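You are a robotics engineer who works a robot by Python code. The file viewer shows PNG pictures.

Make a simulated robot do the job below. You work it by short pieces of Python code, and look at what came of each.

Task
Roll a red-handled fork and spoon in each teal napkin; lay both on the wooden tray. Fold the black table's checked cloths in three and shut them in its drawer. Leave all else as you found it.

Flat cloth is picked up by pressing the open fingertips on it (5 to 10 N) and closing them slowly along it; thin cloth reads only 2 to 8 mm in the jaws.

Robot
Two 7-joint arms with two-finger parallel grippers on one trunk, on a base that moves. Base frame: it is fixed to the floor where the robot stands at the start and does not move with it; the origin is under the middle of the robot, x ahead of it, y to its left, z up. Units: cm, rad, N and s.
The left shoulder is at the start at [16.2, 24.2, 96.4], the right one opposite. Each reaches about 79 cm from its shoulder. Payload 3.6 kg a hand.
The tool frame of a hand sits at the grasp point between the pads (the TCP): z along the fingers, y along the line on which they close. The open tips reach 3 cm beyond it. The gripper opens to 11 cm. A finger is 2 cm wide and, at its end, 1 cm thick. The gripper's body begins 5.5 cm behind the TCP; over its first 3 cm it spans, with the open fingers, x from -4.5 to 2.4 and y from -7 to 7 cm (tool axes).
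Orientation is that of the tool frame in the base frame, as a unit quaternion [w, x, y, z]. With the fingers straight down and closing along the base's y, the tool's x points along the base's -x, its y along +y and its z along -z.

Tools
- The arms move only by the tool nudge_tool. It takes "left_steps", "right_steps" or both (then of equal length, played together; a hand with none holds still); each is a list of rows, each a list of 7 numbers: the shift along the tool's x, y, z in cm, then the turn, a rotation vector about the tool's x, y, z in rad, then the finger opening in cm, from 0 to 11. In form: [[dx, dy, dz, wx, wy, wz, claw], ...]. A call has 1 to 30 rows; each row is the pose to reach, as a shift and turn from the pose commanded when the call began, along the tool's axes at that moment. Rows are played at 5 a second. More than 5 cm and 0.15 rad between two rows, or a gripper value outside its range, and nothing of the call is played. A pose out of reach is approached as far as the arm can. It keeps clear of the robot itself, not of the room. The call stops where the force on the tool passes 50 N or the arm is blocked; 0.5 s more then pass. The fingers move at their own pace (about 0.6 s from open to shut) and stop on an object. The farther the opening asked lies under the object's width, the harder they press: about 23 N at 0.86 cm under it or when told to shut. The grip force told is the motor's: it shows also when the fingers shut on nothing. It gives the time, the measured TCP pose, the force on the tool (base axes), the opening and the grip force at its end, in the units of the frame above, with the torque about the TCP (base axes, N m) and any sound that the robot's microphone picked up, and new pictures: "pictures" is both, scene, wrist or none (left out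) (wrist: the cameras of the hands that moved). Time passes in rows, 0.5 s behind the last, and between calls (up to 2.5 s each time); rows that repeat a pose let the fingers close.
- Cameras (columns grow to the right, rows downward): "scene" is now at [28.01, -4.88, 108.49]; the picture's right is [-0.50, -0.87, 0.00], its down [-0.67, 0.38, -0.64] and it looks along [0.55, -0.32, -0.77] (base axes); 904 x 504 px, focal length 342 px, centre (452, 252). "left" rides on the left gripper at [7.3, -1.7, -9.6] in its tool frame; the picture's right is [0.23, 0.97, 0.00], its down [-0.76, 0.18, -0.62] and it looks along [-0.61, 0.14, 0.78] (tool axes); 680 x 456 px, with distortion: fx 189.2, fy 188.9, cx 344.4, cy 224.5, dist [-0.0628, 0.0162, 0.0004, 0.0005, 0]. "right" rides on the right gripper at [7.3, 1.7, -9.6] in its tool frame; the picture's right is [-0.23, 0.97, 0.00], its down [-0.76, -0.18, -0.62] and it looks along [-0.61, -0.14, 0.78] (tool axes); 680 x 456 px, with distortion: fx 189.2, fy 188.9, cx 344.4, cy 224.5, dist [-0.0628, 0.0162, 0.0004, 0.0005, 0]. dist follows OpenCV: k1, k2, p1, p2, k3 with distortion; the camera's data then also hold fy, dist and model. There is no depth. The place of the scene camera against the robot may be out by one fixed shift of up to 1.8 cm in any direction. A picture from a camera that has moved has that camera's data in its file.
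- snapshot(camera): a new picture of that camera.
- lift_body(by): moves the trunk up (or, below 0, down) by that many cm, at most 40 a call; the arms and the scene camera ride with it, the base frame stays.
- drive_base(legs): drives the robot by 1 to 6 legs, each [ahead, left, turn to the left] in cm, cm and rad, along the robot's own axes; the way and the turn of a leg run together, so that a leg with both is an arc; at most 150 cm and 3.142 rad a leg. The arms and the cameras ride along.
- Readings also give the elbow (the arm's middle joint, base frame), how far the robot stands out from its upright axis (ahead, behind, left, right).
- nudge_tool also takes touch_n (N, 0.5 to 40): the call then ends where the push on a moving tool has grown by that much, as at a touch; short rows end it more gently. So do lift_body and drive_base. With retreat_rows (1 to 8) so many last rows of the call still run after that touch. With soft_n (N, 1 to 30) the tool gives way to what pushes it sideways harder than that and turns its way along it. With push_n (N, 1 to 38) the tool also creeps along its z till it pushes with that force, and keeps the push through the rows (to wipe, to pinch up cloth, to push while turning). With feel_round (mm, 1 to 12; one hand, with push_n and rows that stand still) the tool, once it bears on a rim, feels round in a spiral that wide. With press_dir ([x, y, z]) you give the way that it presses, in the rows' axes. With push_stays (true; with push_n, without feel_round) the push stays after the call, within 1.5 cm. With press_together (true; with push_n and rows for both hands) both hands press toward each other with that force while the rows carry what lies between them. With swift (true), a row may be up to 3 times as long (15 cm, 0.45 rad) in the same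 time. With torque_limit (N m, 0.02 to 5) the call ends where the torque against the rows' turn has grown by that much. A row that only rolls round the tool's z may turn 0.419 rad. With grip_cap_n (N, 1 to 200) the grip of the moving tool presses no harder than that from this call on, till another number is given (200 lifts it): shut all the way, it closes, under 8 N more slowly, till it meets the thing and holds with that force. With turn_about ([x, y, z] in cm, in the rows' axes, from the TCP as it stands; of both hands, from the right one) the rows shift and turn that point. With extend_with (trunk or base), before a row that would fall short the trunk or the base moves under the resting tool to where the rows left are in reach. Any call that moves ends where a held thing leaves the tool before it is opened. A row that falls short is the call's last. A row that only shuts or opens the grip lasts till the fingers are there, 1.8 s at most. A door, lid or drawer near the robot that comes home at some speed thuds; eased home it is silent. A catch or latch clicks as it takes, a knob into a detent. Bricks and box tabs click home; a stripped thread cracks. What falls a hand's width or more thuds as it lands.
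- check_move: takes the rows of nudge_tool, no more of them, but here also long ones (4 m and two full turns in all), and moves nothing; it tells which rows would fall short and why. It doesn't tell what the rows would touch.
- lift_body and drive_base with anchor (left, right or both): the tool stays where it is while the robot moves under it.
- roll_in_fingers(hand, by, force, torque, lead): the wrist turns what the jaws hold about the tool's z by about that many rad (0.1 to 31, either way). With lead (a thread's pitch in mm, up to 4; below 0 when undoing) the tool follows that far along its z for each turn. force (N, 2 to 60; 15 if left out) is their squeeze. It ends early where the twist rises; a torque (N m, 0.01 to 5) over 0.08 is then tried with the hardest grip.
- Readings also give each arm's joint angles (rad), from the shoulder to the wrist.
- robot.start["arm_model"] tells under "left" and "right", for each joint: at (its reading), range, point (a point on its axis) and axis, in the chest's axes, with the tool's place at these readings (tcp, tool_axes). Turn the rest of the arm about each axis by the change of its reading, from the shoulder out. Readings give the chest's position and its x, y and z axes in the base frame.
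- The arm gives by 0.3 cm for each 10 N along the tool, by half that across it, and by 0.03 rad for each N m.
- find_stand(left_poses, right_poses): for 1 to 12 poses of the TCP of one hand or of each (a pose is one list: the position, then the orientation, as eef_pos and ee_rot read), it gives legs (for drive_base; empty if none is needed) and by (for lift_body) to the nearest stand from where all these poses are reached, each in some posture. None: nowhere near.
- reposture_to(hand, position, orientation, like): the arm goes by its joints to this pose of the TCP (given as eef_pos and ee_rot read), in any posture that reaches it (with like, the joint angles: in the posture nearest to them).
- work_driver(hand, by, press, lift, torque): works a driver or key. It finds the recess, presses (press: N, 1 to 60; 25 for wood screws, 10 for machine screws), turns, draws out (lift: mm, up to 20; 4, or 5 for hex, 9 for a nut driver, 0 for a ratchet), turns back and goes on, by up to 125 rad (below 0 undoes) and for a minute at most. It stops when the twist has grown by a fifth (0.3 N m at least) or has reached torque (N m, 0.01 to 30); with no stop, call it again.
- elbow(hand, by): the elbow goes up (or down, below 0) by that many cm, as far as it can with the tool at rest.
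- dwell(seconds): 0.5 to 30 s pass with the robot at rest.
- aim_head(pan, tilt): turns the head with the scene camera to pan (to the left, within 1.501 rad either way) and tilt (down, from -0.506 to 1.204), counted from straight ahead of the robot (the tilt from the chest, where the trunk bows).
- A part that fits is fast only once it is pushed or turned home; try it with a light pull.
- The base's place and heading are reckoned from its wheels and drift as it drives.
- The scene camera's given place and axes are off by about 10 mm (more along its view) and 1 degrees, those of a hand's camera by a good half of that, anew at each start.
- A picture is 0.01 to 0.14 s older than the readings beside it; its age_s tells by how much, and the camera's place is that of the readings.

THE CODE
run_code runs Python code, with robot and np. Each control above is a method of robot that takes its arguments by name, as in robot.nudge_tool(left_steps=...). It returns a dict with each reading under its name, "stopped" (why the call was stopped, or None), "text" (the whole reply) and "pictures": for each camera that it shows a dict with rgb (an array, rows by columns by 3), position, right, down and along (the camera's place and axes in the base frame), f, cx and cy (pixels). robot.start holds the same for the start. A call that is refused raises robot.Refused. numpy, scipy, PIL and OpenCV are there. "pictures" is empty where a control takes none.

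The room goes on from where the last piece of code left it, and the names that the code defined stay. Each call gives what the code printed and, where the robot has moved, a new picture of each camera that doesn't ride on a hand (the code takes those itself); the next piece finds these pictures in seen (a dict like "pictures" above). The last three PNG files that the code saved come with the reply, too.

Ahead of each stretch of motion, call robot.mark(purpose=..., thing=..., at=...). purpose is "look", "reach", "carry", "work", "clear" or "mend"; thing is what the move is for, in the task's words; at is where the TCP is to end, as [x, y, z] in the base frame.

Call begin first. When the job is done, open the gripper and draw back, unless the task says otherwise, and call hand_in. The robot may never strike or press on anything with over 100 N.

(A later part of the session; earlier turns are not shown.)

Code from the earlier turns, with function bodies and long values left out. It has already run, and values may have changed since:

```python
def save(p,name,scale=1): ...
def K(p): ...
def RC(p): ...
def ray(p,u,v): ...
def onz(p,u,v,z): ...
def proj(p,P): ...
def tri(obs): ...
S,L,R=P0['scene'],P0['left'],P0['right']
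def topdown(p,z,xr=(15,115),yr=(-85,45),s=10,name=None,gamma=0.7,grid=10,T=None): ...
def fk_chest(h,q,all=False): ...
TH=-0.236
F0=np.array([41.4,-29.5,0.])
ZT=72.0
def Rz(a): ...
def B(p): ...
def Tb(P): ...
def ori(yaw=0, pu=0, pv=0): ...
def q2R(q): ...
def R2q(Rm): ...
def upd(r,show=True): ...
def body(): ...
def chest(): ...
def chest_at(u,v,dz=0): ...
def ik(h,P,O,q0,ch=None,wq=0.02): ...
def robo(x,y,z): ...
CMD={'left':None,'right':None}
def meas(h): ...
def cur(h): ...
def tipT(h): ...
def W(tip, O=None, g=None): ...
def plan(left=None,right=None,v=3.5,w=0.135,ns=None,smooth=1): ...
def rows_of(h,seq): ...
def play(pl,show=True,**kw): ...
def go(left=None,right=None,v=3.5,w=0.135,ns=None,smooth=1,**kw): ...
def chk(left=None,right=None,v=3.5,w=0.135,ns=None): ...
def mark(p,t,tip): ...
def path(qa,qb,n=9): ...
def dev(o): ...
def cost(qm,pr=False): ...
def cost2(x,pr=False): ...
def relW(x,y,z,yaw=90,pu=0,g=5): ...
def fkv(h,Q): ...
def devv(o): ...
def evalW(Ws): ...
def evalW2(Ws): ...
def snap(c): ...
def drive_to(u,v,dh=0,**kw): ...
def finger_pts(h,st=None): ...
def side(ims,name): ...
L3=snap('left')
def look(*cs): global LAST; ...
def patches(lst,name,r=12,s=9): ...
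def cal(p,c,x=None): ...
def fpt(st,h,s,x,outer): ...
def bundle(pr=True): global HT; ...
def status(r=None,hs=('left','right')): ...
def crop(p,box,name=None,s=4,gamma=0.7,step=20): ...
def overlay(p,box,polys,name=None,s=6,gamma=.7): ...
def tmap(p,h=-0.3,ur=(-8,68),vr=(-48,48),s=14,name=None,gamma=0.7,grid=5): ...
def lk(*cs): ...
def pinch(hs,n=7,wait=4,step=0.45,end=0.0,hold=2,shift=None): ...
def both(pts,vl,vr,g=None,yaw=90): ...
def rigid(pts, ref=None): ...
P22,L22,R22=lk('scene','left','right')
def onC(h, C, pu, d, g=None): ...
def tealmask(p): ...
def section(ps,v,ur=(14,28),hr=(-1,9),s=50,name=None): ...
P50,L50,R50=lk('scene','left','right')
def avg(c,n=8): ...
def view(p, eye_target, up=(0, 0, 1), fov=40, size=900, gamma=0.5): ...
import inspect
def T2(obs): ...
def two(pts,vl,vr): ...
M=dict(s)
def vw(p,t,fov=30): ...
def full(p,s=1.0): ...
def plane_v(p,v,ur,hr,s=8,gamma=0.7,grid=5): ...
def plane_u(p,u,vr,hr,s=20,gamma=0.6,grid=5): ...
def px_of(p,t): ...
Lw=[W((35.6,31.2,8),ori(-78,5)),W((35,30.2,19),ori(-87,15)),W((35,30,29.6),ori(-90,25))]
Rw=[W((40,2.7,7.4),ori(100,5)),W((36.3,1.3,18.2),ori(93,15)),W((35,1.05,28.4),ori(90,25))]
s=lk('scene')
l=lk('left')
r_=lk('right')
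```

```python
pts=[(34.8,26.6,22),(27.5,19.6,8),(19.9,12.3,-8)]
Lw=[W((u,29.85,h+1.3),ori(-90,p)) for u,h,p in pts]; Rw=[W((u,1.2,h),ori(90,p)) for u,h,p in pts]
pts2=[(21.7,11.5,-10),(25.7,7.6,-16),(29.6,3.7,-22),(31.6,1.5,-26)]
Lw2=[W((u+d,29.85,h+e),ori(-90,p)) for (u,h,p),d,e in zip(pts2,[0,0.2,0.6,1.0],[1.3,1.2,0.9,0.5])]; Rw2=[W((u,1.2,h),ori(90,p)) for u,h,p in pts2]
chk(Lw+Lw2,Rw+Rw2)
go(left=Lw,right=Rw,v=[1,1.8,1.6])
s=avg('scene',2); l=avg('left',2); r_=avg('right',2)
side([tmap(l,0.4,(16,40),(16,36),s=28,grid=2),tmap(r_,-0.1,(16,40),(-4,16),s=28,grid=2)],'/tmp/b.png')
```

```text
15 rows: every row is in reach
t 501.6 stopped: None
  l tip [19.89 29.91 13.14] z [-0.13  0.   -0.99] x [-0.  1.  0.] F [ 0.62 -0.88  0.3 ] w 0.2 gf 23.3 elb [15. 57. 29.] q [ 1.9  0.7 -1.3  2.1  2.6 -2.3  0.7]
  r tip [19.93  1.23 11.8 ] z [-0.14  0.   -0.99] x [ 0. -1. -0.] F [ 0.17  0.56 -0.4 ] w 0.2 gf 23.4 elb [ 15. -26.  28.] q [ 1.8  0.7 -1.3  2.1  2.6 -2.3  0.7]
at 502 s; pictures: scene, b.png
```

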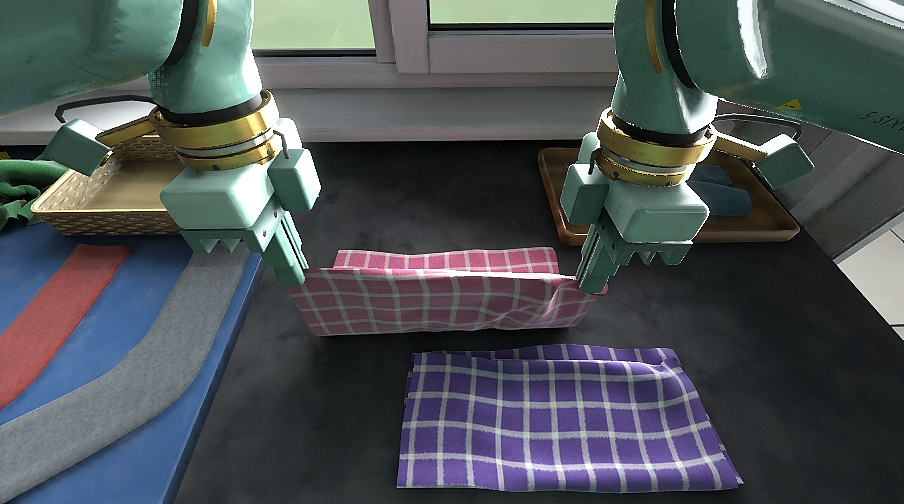

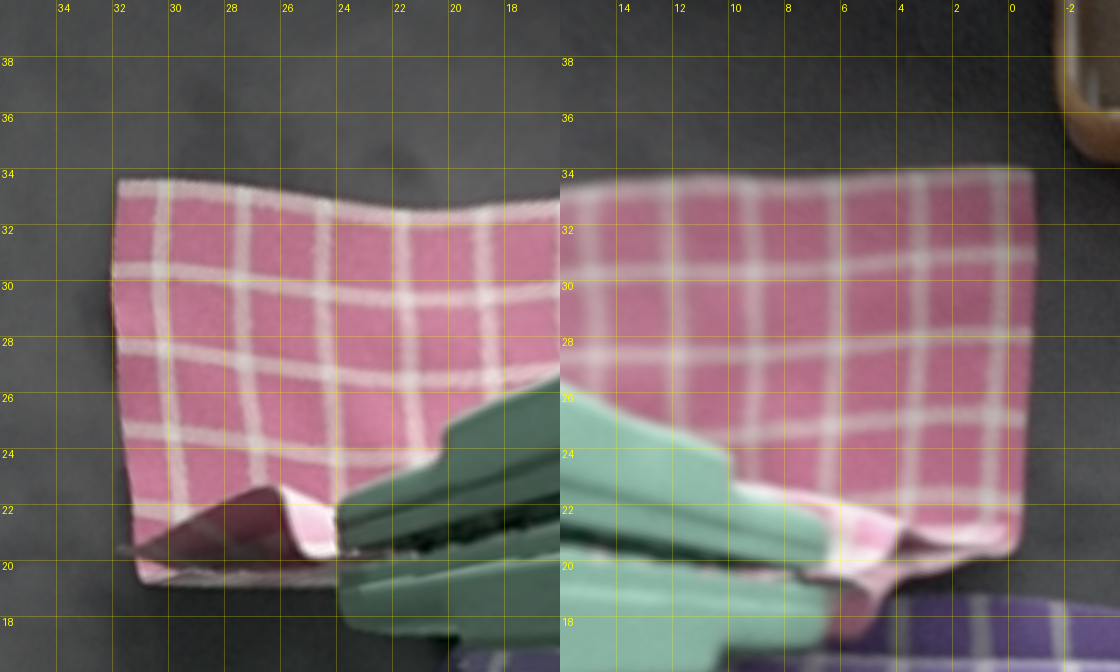

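```python
go(left=Lw2,right=Rw2,v=[1.0,1.4,1.4,1.0])
s=avg('scene',3); l=avg('left',3); r_=avg('right',3)
side([tmap(l,0.6,(16,40),(16,36),s=28,grid=2),tmap(r_,0.1,(16,40),(-4,16),s=28,grid=2)],'/tmp/b.png')
tmap(s,0.3,(14,40),(-6,38),s=22,name='/tmp/a.png',grid=2)
```

```text
t 506.2 stopped: None
  l tip [32.56 29.88  1.64] z [-0.44  0.   -0.9 ] x [-0.  1.  0.] F [ 0.23 -0.97  0.2 ] w 0.2 gf 22.8 elb [19. 47. 22.] q [ 1.7  0.3 -1.4  1.1  2.6 -2.4  0.2]
  r tip [31.56  1.25  1.04] z [-0.44 -0.   -0.9 ] x [-0. -1.  0.] F [-0.55  0.59  0.1 ] w 0.2 gf 22.8 elb [ 18. -16.  22.] q [ 1.6  0.3 -1.3  1.1  2.5 -2.5  0.2]
at 506 s; pictures: scene, b.png, a.png
```

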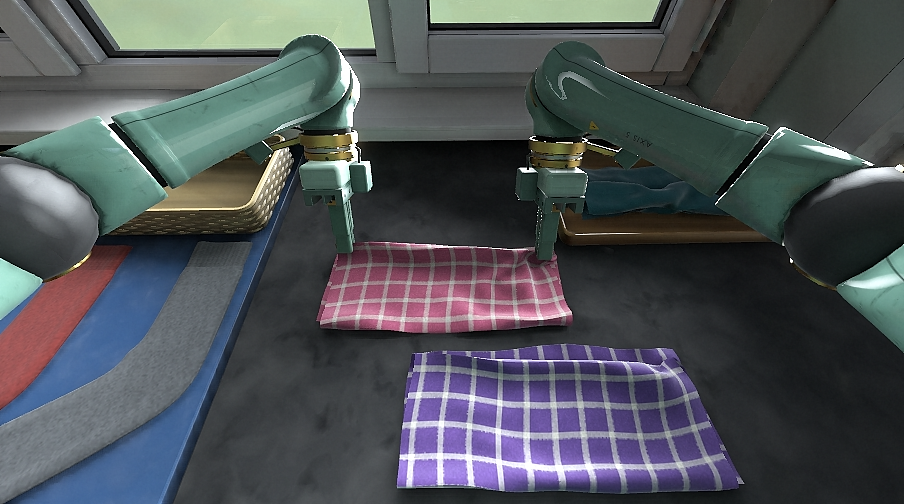

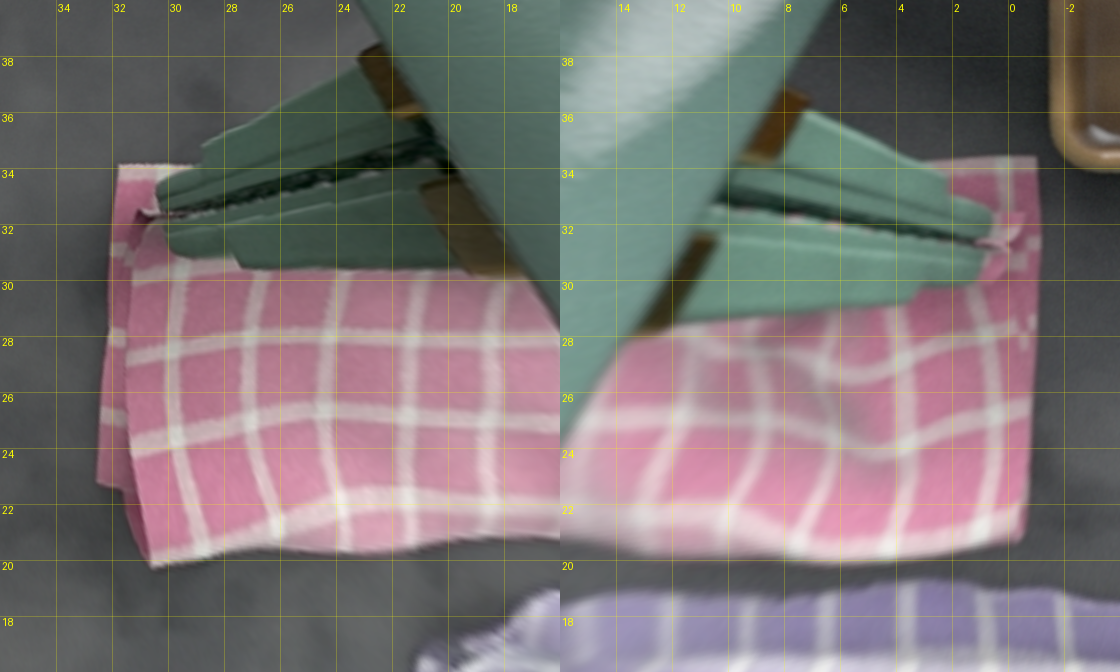

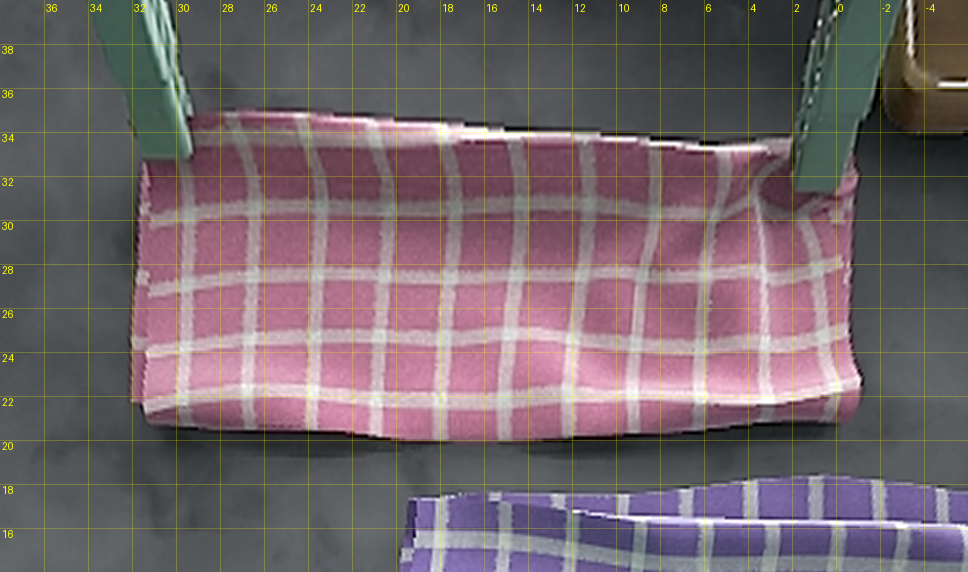

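```python
pts=[(27,6.4,-18),(22,11.6,-11),(19.3,12.3,-8),(19.0,10.9,-8)]
Lw=[W((u+d,29.85,h+e),ori(-90,p)) for (u,h,p),d,e in zip(pts,[0.5,0,0,0],[1.0,1.3,1.3,1.3])]; Rw=[W((u,1.2,h+0.2),ori(90,p)) for u,h,p in pts]
go(left=Lw,right=Rw,v=[1.8,1.8,1.2,0.7],show=False)
l=avg('left',2); r_=avg('right',2)
side([tmap(l,0.4,(16,40),(16,36),s=28,grid=2),tmap(r_,-0.1,(16,40),(-4,16),s=28,grid=2)],'/tmp/a.png')
pts2=[(20.6,10.0,-10),(24.6,6.5,-16),(28.7,3.0,-22),(30.9,1.4,-26)]
Lw2=[W((u+d,29.85,h+e),ori(-90,p)) for (u,h,p),d,e in zip(pts2,[0,0.2,0.5,0.8],[1.2,1.1,0.8,0.5])]; Rw2=[W((u,1.2,h),ori(90,p)) for u,h,p in pts2]
go(left=Lw2,right=Rw2,v=[0.9,1.4,1.4,1.0])
s=avg('scene',3); l=avg('left',3); r_=avg('right',3)
side([tmap(l,0.6,(16,40),(16,36),s=28,grid=2),tmap(r_,0.1,(16,40),(-4,16),s=28,grid=2)],'/tmp/b.png')
tmap(s,0.3,(14,40),(-6,38),s=22,name='/tmp/c.png',grid=2)
```

```text
t 514.0 stopped: None
  l tip [31.68 29.87  1.55] z [-0.43 -0.   -0.9 ] x [-0.  1. -0.] F [ 0.31 -0.85  0.2 ] w 0.2 gf 22.4 elb [19. 48. 22.] q [ 1.6  0.4 -1.4  1.2  2.5 -2.4  0.2]
  r tip [30.91  1.2   0.94] z [-0.44 -0.   -0.9 ] x [ 0. -1.  0.] F [-0.7   0.76  0.7 ] w 0.2 gf 23.0 elb [ 18. -17.  21.] q [ 1.6  0.4 -1.3  1.2  2.5 -2.4  0.2]
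at 514 s; pictures: scene, a.png, b.png, c.png
```

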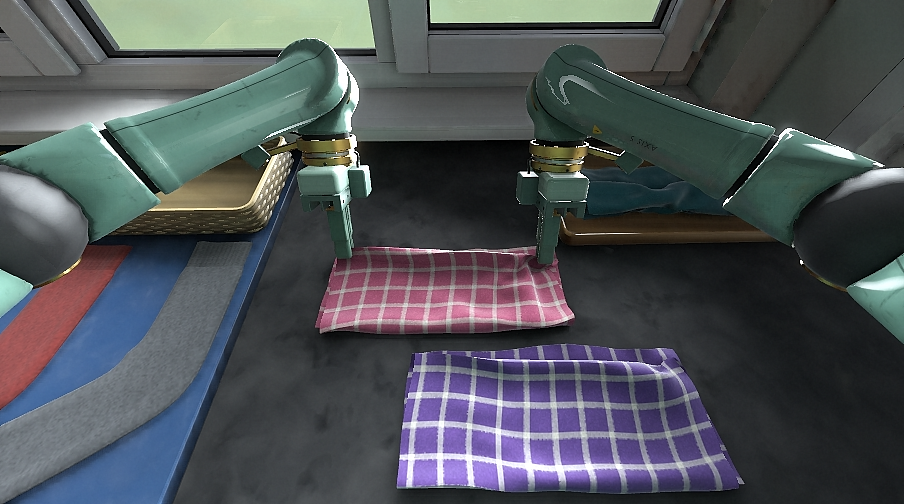

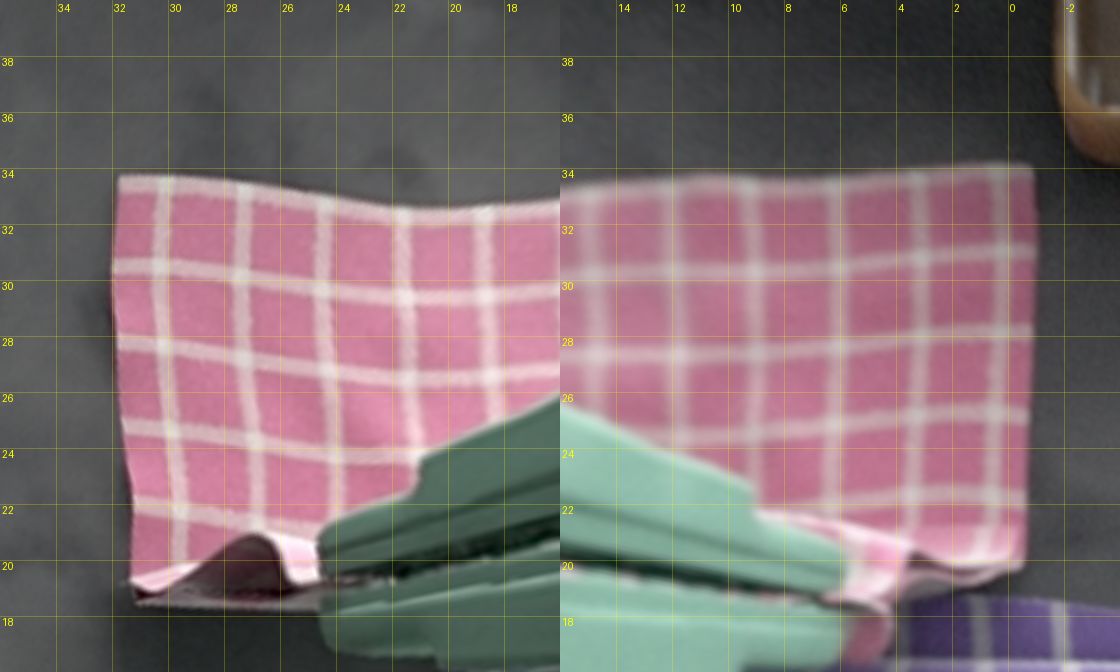

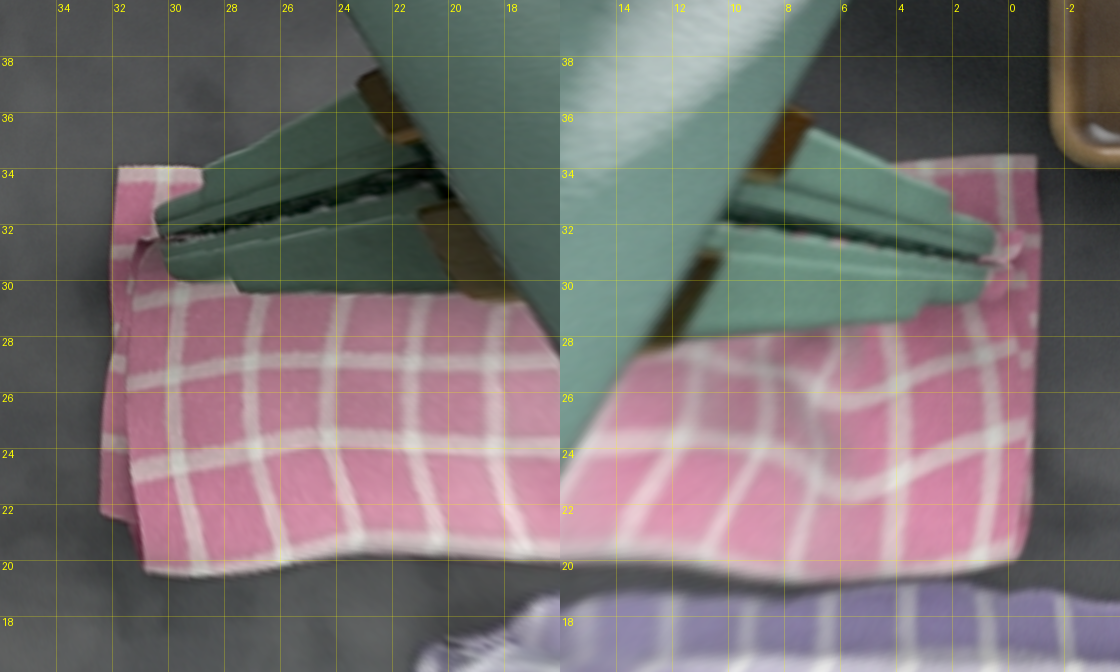

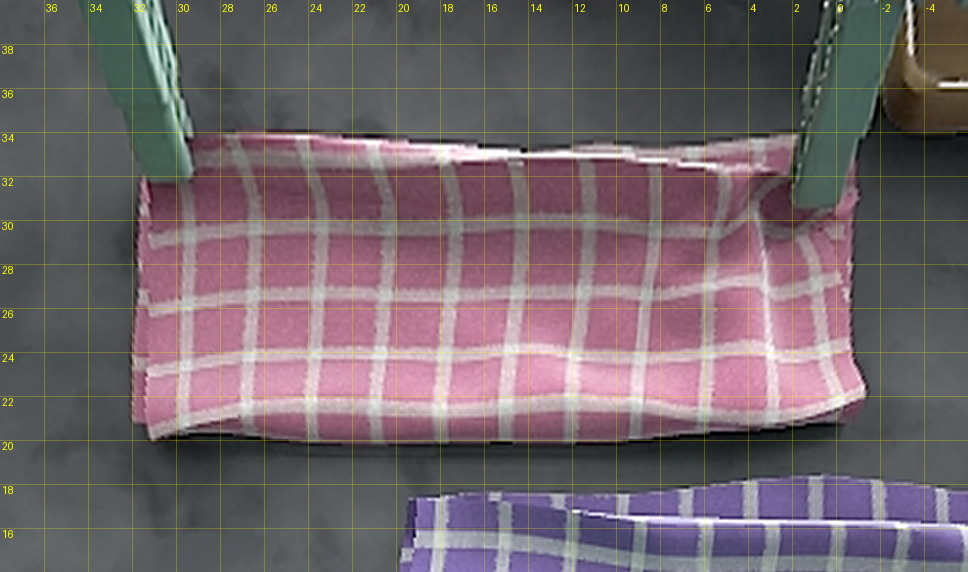

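```python
mark('clear','pink checked cloth',(30,30,9))
pts=[(31.2,1.4,-22,1.8),(33.2,1.0,-8,2.0),(35.3,1.15,-2,2.2),(35.5,5,0,3.2)]
go(left=[W((u+0.8,29.85,h+0.5),ori(-90,p),g) for u,h,p,g in pts],right=[W((u,1.3,h),ori(90,p),g) for u,h,p,g in pts],v=[1,1,1.2,2.2],ns=[2,0,0,0])
s=avg('scene',3); tmap(s,0.3,(0,40),(-16,38),s=20,name='/tmp/c.png',grid=2)
```

```text
t 516.2 stopped: None
  l tip [36.28 29.86  5.09] z [-0. -0. -1.] x [-0.  1. -0.] F [ 0.63 -0.05  0.  ] w 3.2 gf 0.0 elb [17. 51. 22.] q [ 1.6  0.5 -1.2  1.5  2.1 -2.3  0.2]
  r tip [35.57  1.29  4.46] z [-0.01 -0.   -1.  ] x [ 0. -1.  0.] F [ 0.02 -0.1  -0.6 ] w 3.2 gf 0.1 elb [ 17. -20.  21.] q [ 1.6  0.5 -1.2  1.5  2.1 -2.3  0.2]
at 516 s; pictures: scene, c.png
```

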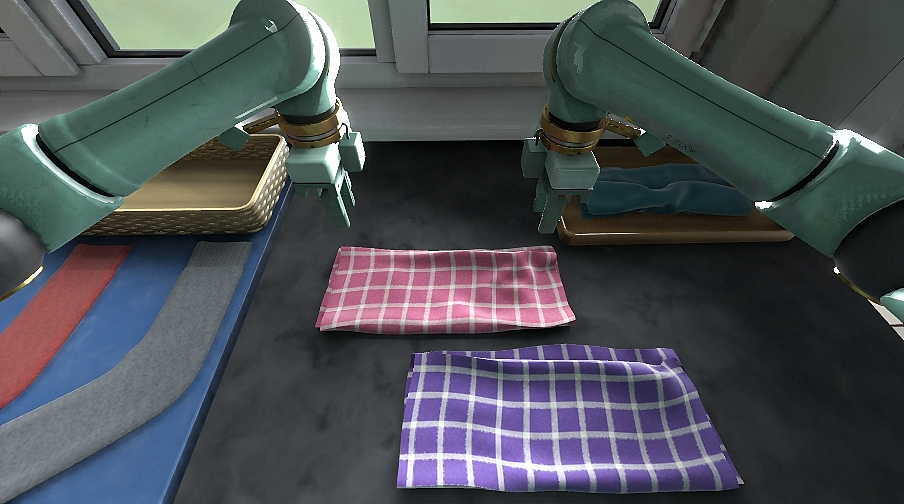

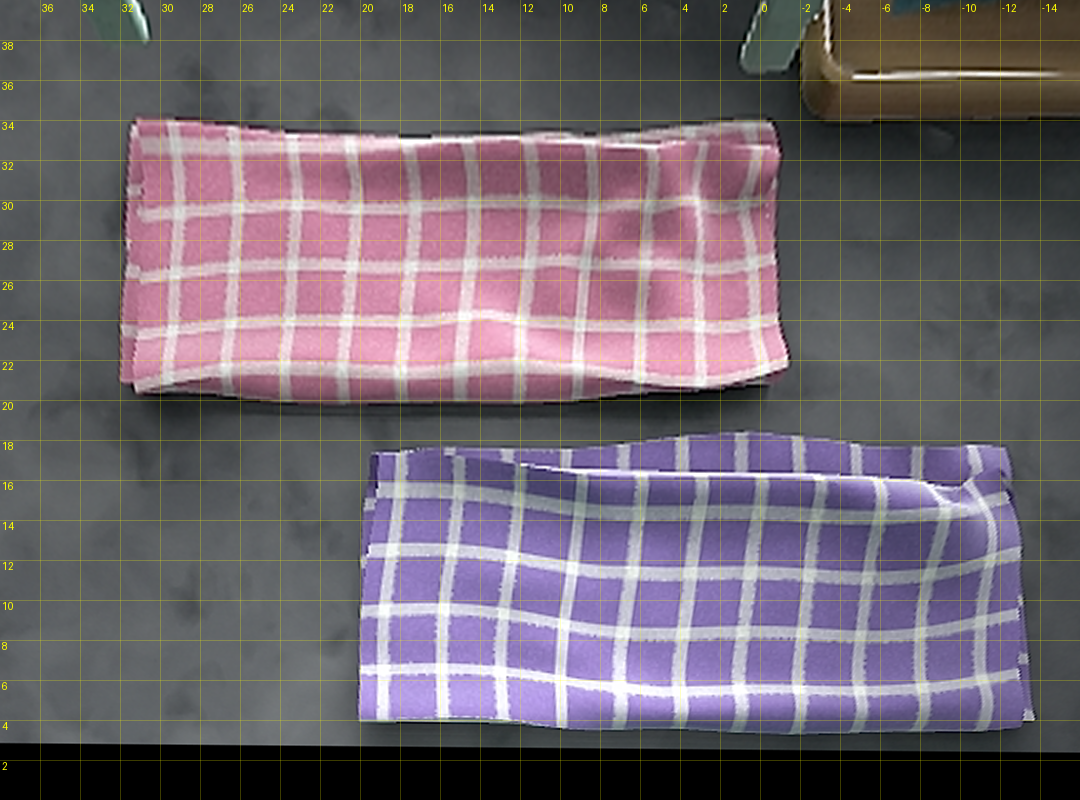

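```python
def floor_map(p,name=None): return tmap(p,-72,(-160,10),(-80,110),s=3.6,grid=20,name=name)
side([floor_map(L3),floor_map(R22)],'/tmp/a.png'); side([floor_map(L),floor_map(R)],'/tmp/b.png'); side([floor_map(L22),floor_map(R50)],'/tmp/c.png')
print(Tb(np.array([0,0,0.])))
```

```text
[-47.15  19.   -72.  ]
at 516 s; pictures: a.png, b.png, c.png
```

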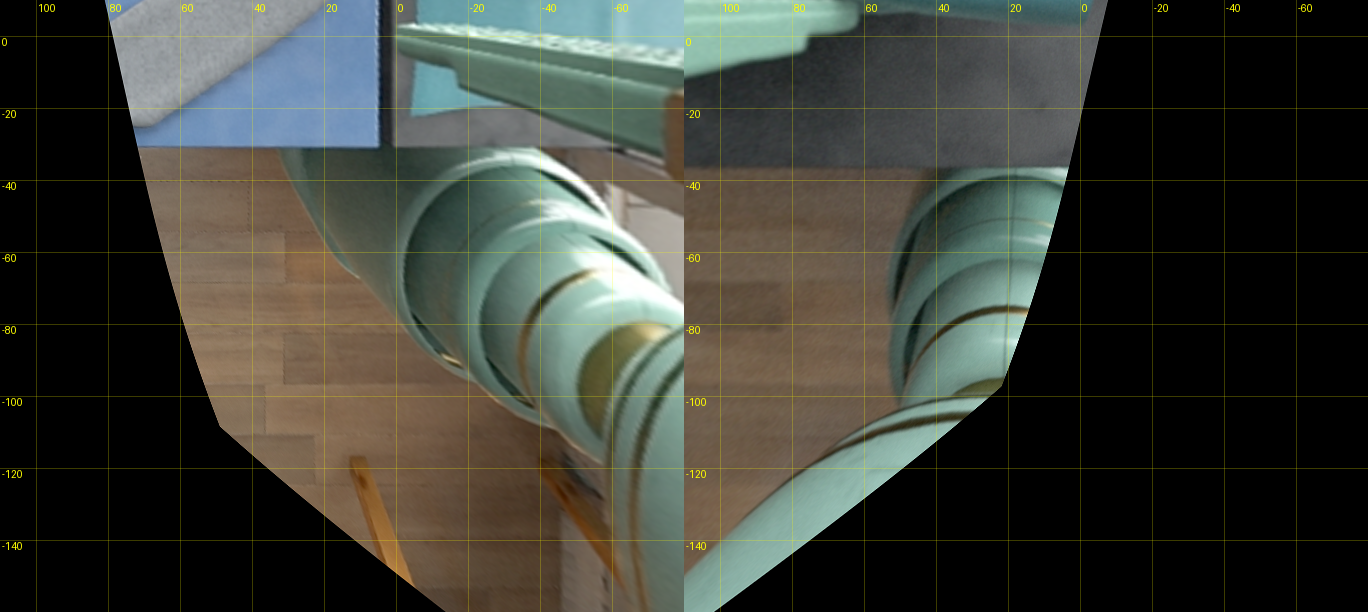

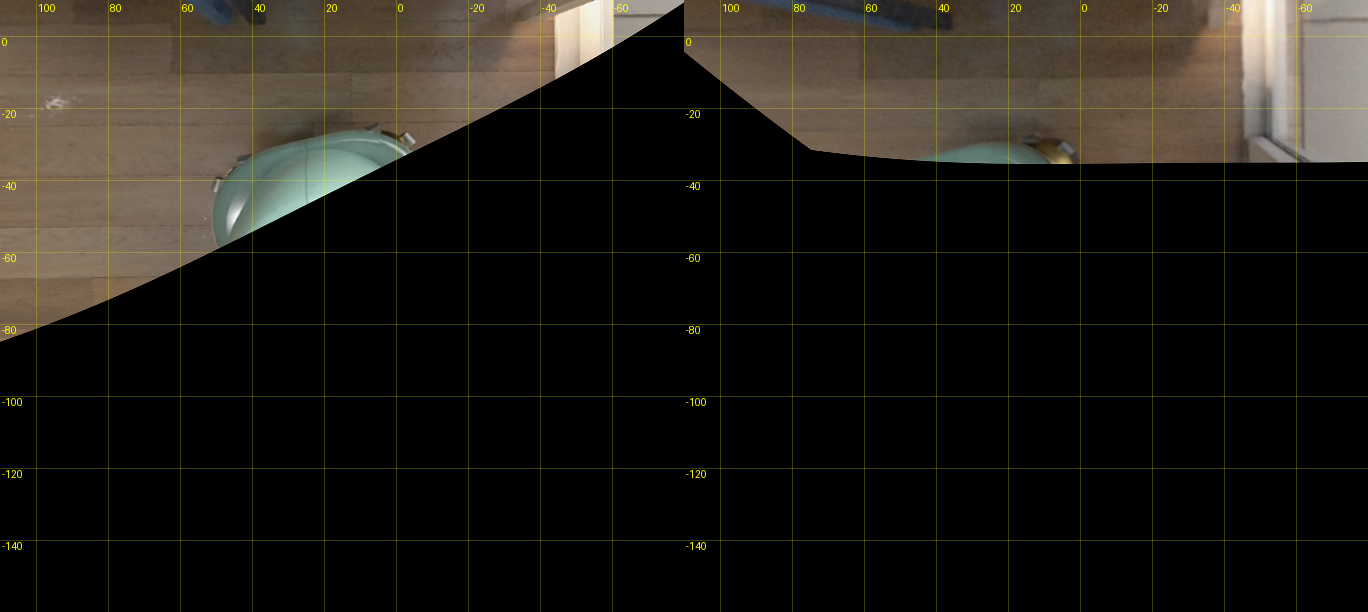

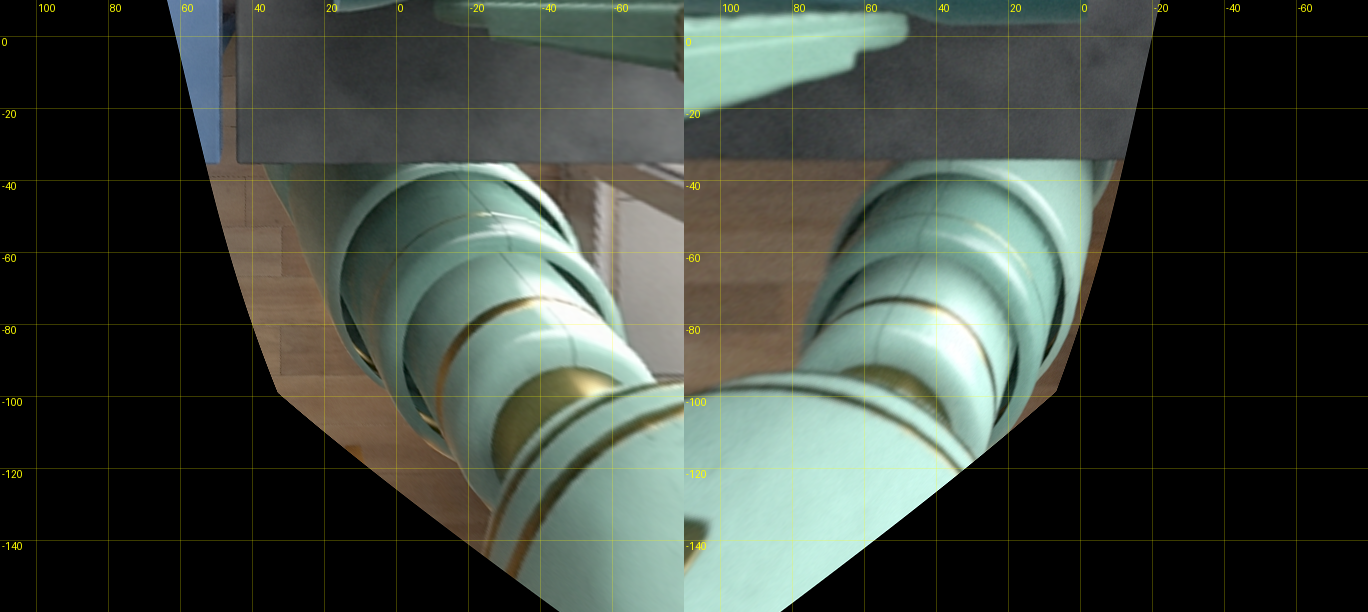

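```python
mark('reach','drawer of the black table (back off to make room)',(2.6,1.3,4.5))
drive_to(-58,15.9)
s=avg('scene',6); l=avg('left',4); r_=avg('right',4)
crop(s,(300,150,750,400),'/tmp/a.png',s=3,step=20,gamma=0.55)
side([full(l),full(r_)],'/tmp/b.png')
```

```text
leg [-33.05  -0.05] 0.0030000000000000027
t 518.8 stopped: None
  l tip [ 4.2  30.51  5.1 ] z [-0. -0. -1.] x [-0.01  1.   -0.  ] F [ 0.14 -0.17 -0.3 ] w 3.2 gf 0.0 elb [-15.  52.  22.] q [ 1.6  0.5 -1.2  1.5  2.1 -2.3  0.2]
  r tip [3.67 1.9  4.43] z [-0.01 -0.   -1.  ] x [ 0.01 -1.    0.  ] F [ 0.1   0.02 -0.5 ] w 3.2 gf 0.1 elb [-15. -19.  21.] q [ 1.6  0.5 -1.2  1.5  2.1 -2.3  0.2]
base uv [-57.01  15.96] rel heading 0.0010000000000000009 chest [-44.78  15.93  30.1 ] axes [[0.9169, -0.2194, -0.3334], [0.2327, 0.9725, 0.0], [0.3242, -0.0776, 0.9428]] travel [-13.5, 62.8] out [67.0, 30.0, 43.0, 43.0] head [0.0, 0.92]
at 519 s; pictures: scene, a.png, b.png
```

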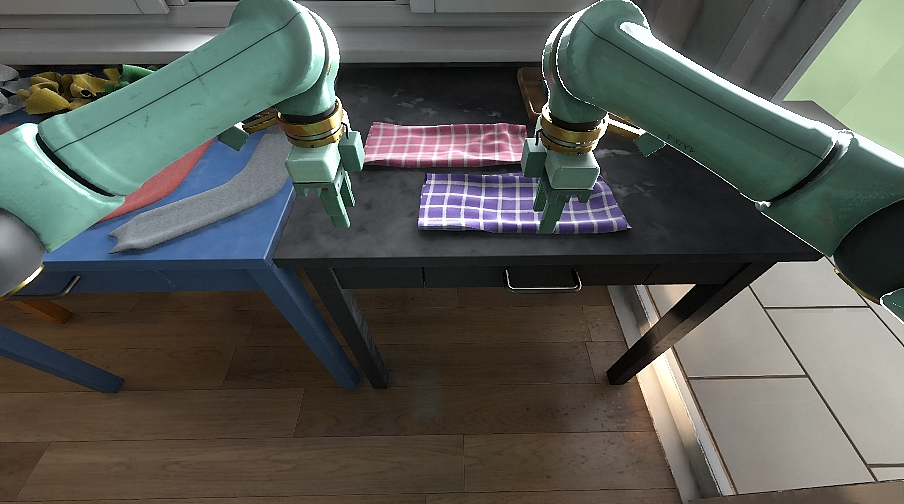

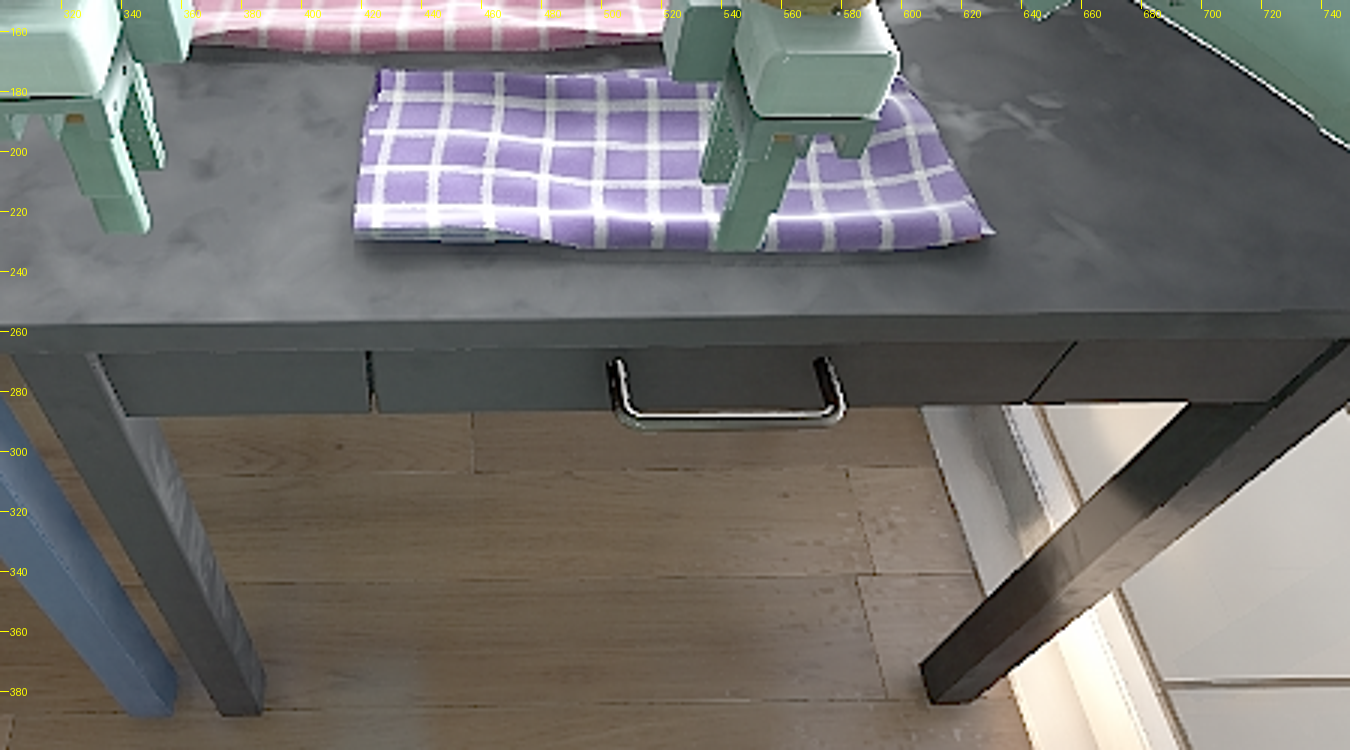

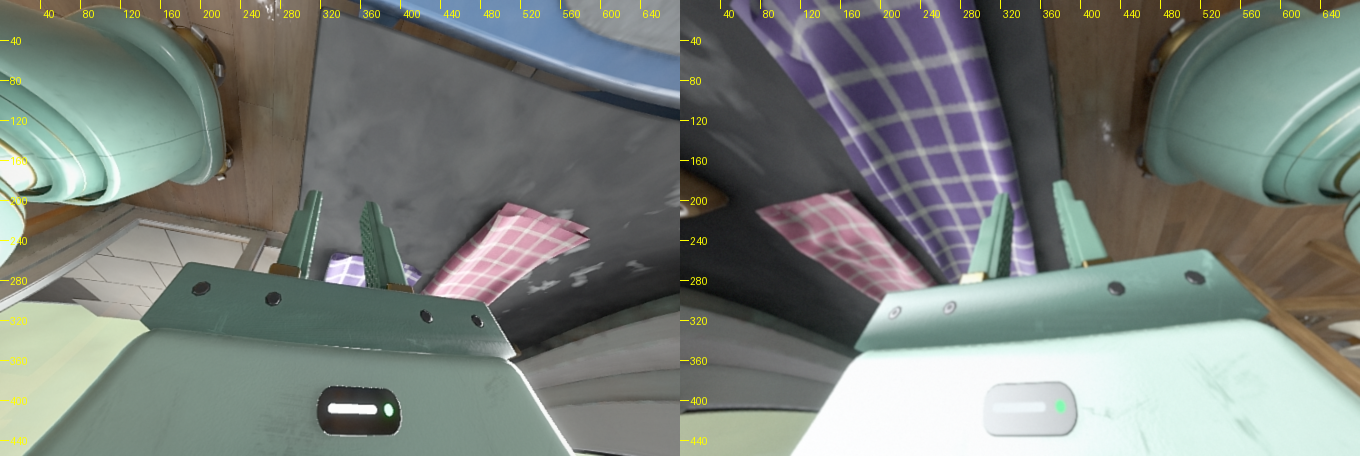

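```python
crop(M,(500,478,620,504),'/tmp/a.png',s=9,step=10,gamma=0.55)
crop(s,(495,260,595,300),'/tmp/b.png',s=11,step=10,gamma=0.55)
side([tmap(s,0.3,(-4,36),(-16,44),s=12,grid=2),tmap(r_,0.2,(-4,22),(-16,8),s=18,grid=2),tmap(l,0.5,(-4,36),(16,44),s=12,grid=2)],'/tmp/c.png')
```

```text
at 519 s; pictures: a.png, b.png, c.png
```

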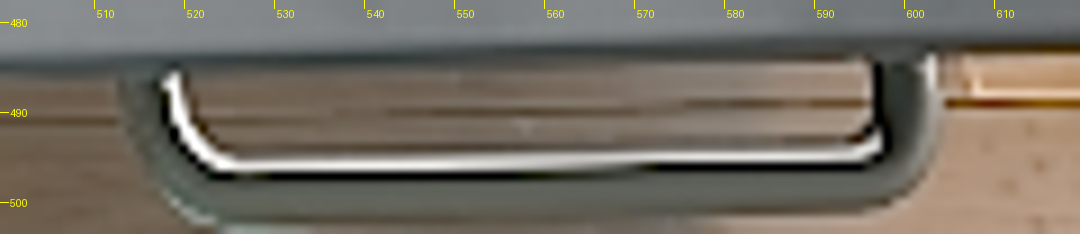

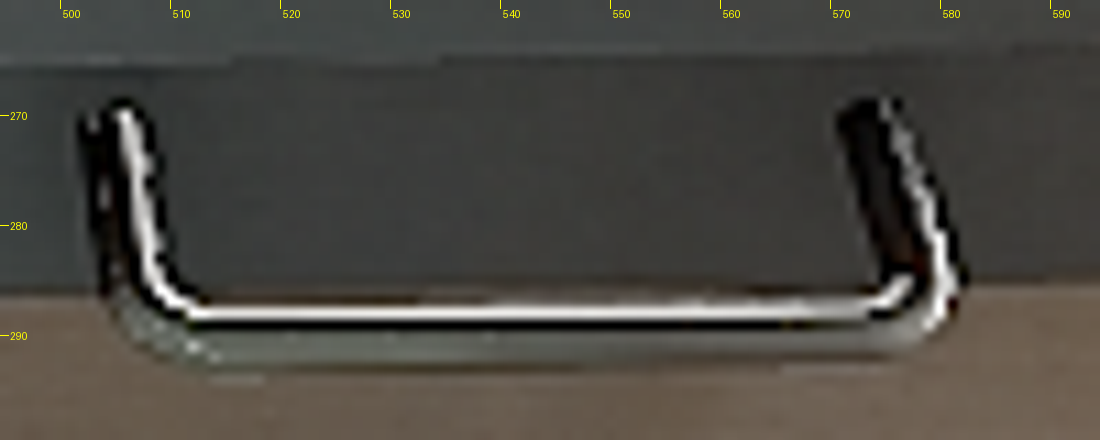

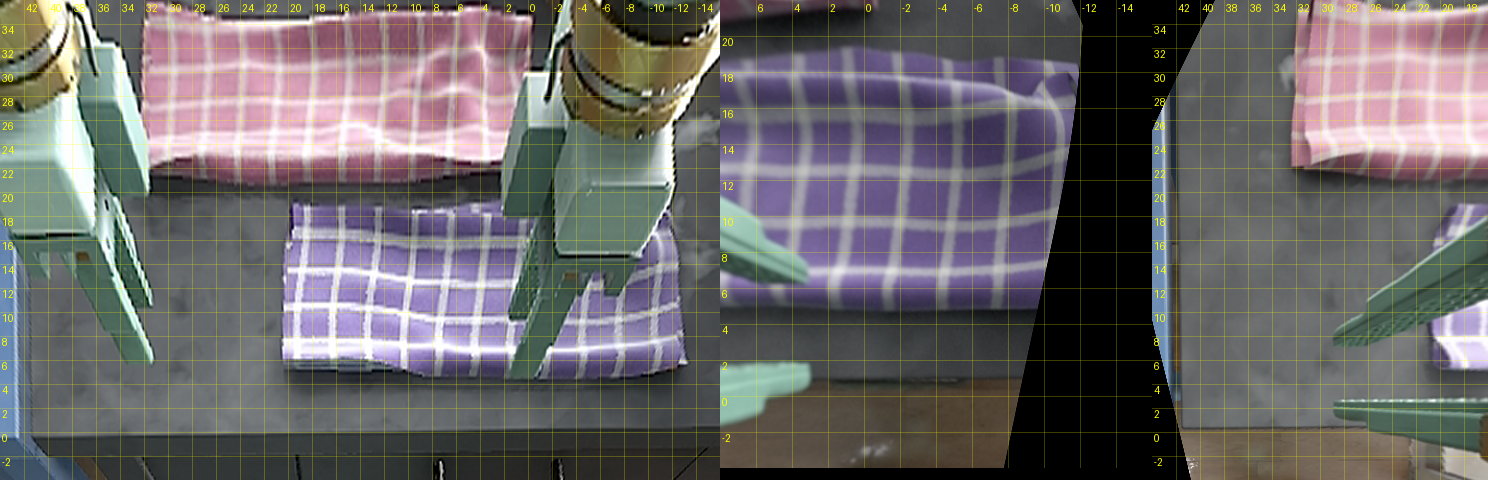

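```python
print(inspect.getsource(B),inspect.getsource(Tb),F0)
DRIFT=Rz(TH)@np.array([1.25,0.55,0])
F0=np.array(F0,float)+DRIFT[:len(F0)]
M2=dict(M); M2['position']=np.array(M['position'])+DRIFT
print('left corner',T2([(M2,518,497),(s,507.5,288.5)]),'right corner',T2([(M2,598,495.5),(s,578.5,287.5)]))
print('bar',T2([(M2,558,498),(s,543,289.7)]))
def onu(p,x,y,u):
    o,d=ray(p,x,y); o=Tb(o); d=Rz(TH).T@d; return o+d*(u-o[0])/d[0]
body()
```

```text
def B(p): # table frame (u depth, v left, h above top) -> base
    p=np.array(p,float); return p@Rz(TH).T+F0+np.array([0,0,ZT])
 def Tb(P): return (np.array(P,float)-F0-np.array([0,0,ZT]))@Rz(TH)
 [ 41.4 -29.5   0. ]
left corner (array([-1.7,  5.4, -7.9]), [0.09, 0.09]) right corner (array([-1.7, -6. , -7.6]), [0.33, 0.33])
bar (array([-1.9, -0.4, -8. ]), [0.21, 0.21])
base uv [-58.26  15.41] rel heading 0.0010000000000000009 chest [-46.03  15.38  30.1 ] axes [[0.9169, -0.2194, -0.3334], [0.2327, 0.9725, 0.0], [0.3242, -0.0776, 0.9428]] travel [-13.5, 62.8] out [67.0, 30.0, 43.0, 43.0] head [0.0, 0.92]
at 519 s; pictures: none, as the robot has not moved
```

```python
a=Tb(onz(s,504.5,270.5,ZT-7.9)); b=Tb(onz(s,573.5,270,ZT-7.9)); print('posts',a,b)
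uf=(a[0]+b[0])/2
for px in [(424,286),(423,267),(642,283),(657,264)]: print(px,onu(s,*px,uf))
print('top edge',onu(s,540,255,-0.7),onu(s,540,264,-0.7))
H=np.array([-1.9,-0.3,-7.95])
def onH(pu,d,g=None,du=0): return onC('right',H+[du,0,0],pu,d,g)
Rw=[W((-3,0.5,6),ori(90,25),4),W((-7.5,-0.3,0),ori(90,52),4.2),onH(62,-4.0,4.2),onH(62,1.6,4.2)]
chk(right=Rw)
for du in (-15,-22,-28,-34): 
    print(du); chk(right=Rw+[onH(62,1.6,None,du)],v=4.5)
```

```text
posts [ 1.92  5.44 -7.9 ] [ 2.03 -6.45 -7.9 ]
(424, 286) [  1.97  19.6  -12.95]
(423, 267) [ 1.97 19.38 -6.95]
(642, 283) [  1.97 -19.98 -11.91]
(657, 264) [  1.97 -19.93  -6.06]
top edge [-0.7   1.34 -0.11] [-0.7   0.87 -2.4 ]
12 rows: every row is in reach
-15
16 rows: every row is in reach
-22
17 rows: every row is in reach
-28
19 rows: right hand would fall short: row 19 (row 19: the arm would meet the robot's body; short by 1.3 cm and 0.0 rad; the last pose is in reach with the trunk moved by 5.0 cm; with extend_with the robot looks for a place from which the rows are in reach)
-34
20 rows: right hand would fall short: row 19, 20 (row 19: the arm would meet the robot's body; short by 3.1 cm and 0.0 rad; the last pose is in reach with the trunk moved by 5.0 cm; with extend_with the robot looks for a place from which the rows are in reach)
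at 519 s; pictures: scene
```

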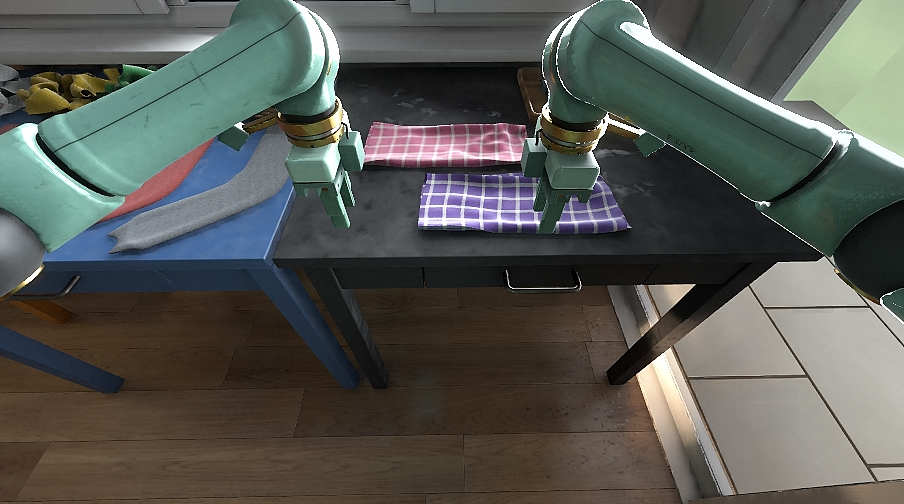

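```python
mark('reach','drawer handle',H)
Rw=[W((-2.5,0.8,5.5),ori(90,22),3.8),W((-7,-0.3,0),ori(90,48),3.8),onH(57,-2.6,3.8)]
go(right=Rw,v=[3,3,2])
r_=avg('right',5); s=avg('scene',3)
crop(r_,(220,60,480,300),'/tmp/a.png',s=4,step=10,gamma=0.55)
crop(s,(470,240,640,350),'/tmp/b.png',s=6,step=10,gamma=0.55)
print(px_of(r_,H+[0,-4,0]),px_of(r_,H),px_of(r_,H+[0,4,0]))
```

```text
t 521.4 stopped: None
  l tip [ 2.92 29.96  5.14] z [-0. -0. -1.] x [-0.01  1.   -0.  ] F [ 0.82 -0.01  0.3 ] w 3.2 gf 0.1 elb [-16.  51.  22.] q [ 1.6  0.5 -1.2  1.5  2.1 -2.3  0.2]
  r tip [-4.1  -0.28 -6.59] z [ 0.84 -0.   -0.55] x [ 0. -1.  0.] F [ 0.76  0.7  -1.2 ] w 3.9 gf 0.1 elb [-28. -28.  10.] q [ 1.   0.8 -1.5  2.2  0.2 -1.7  0.5]
[339.82 134.06] [350.58 182.73] [358.55 219.18]
at 521 s; pictures: scene, a.png, b.png
```

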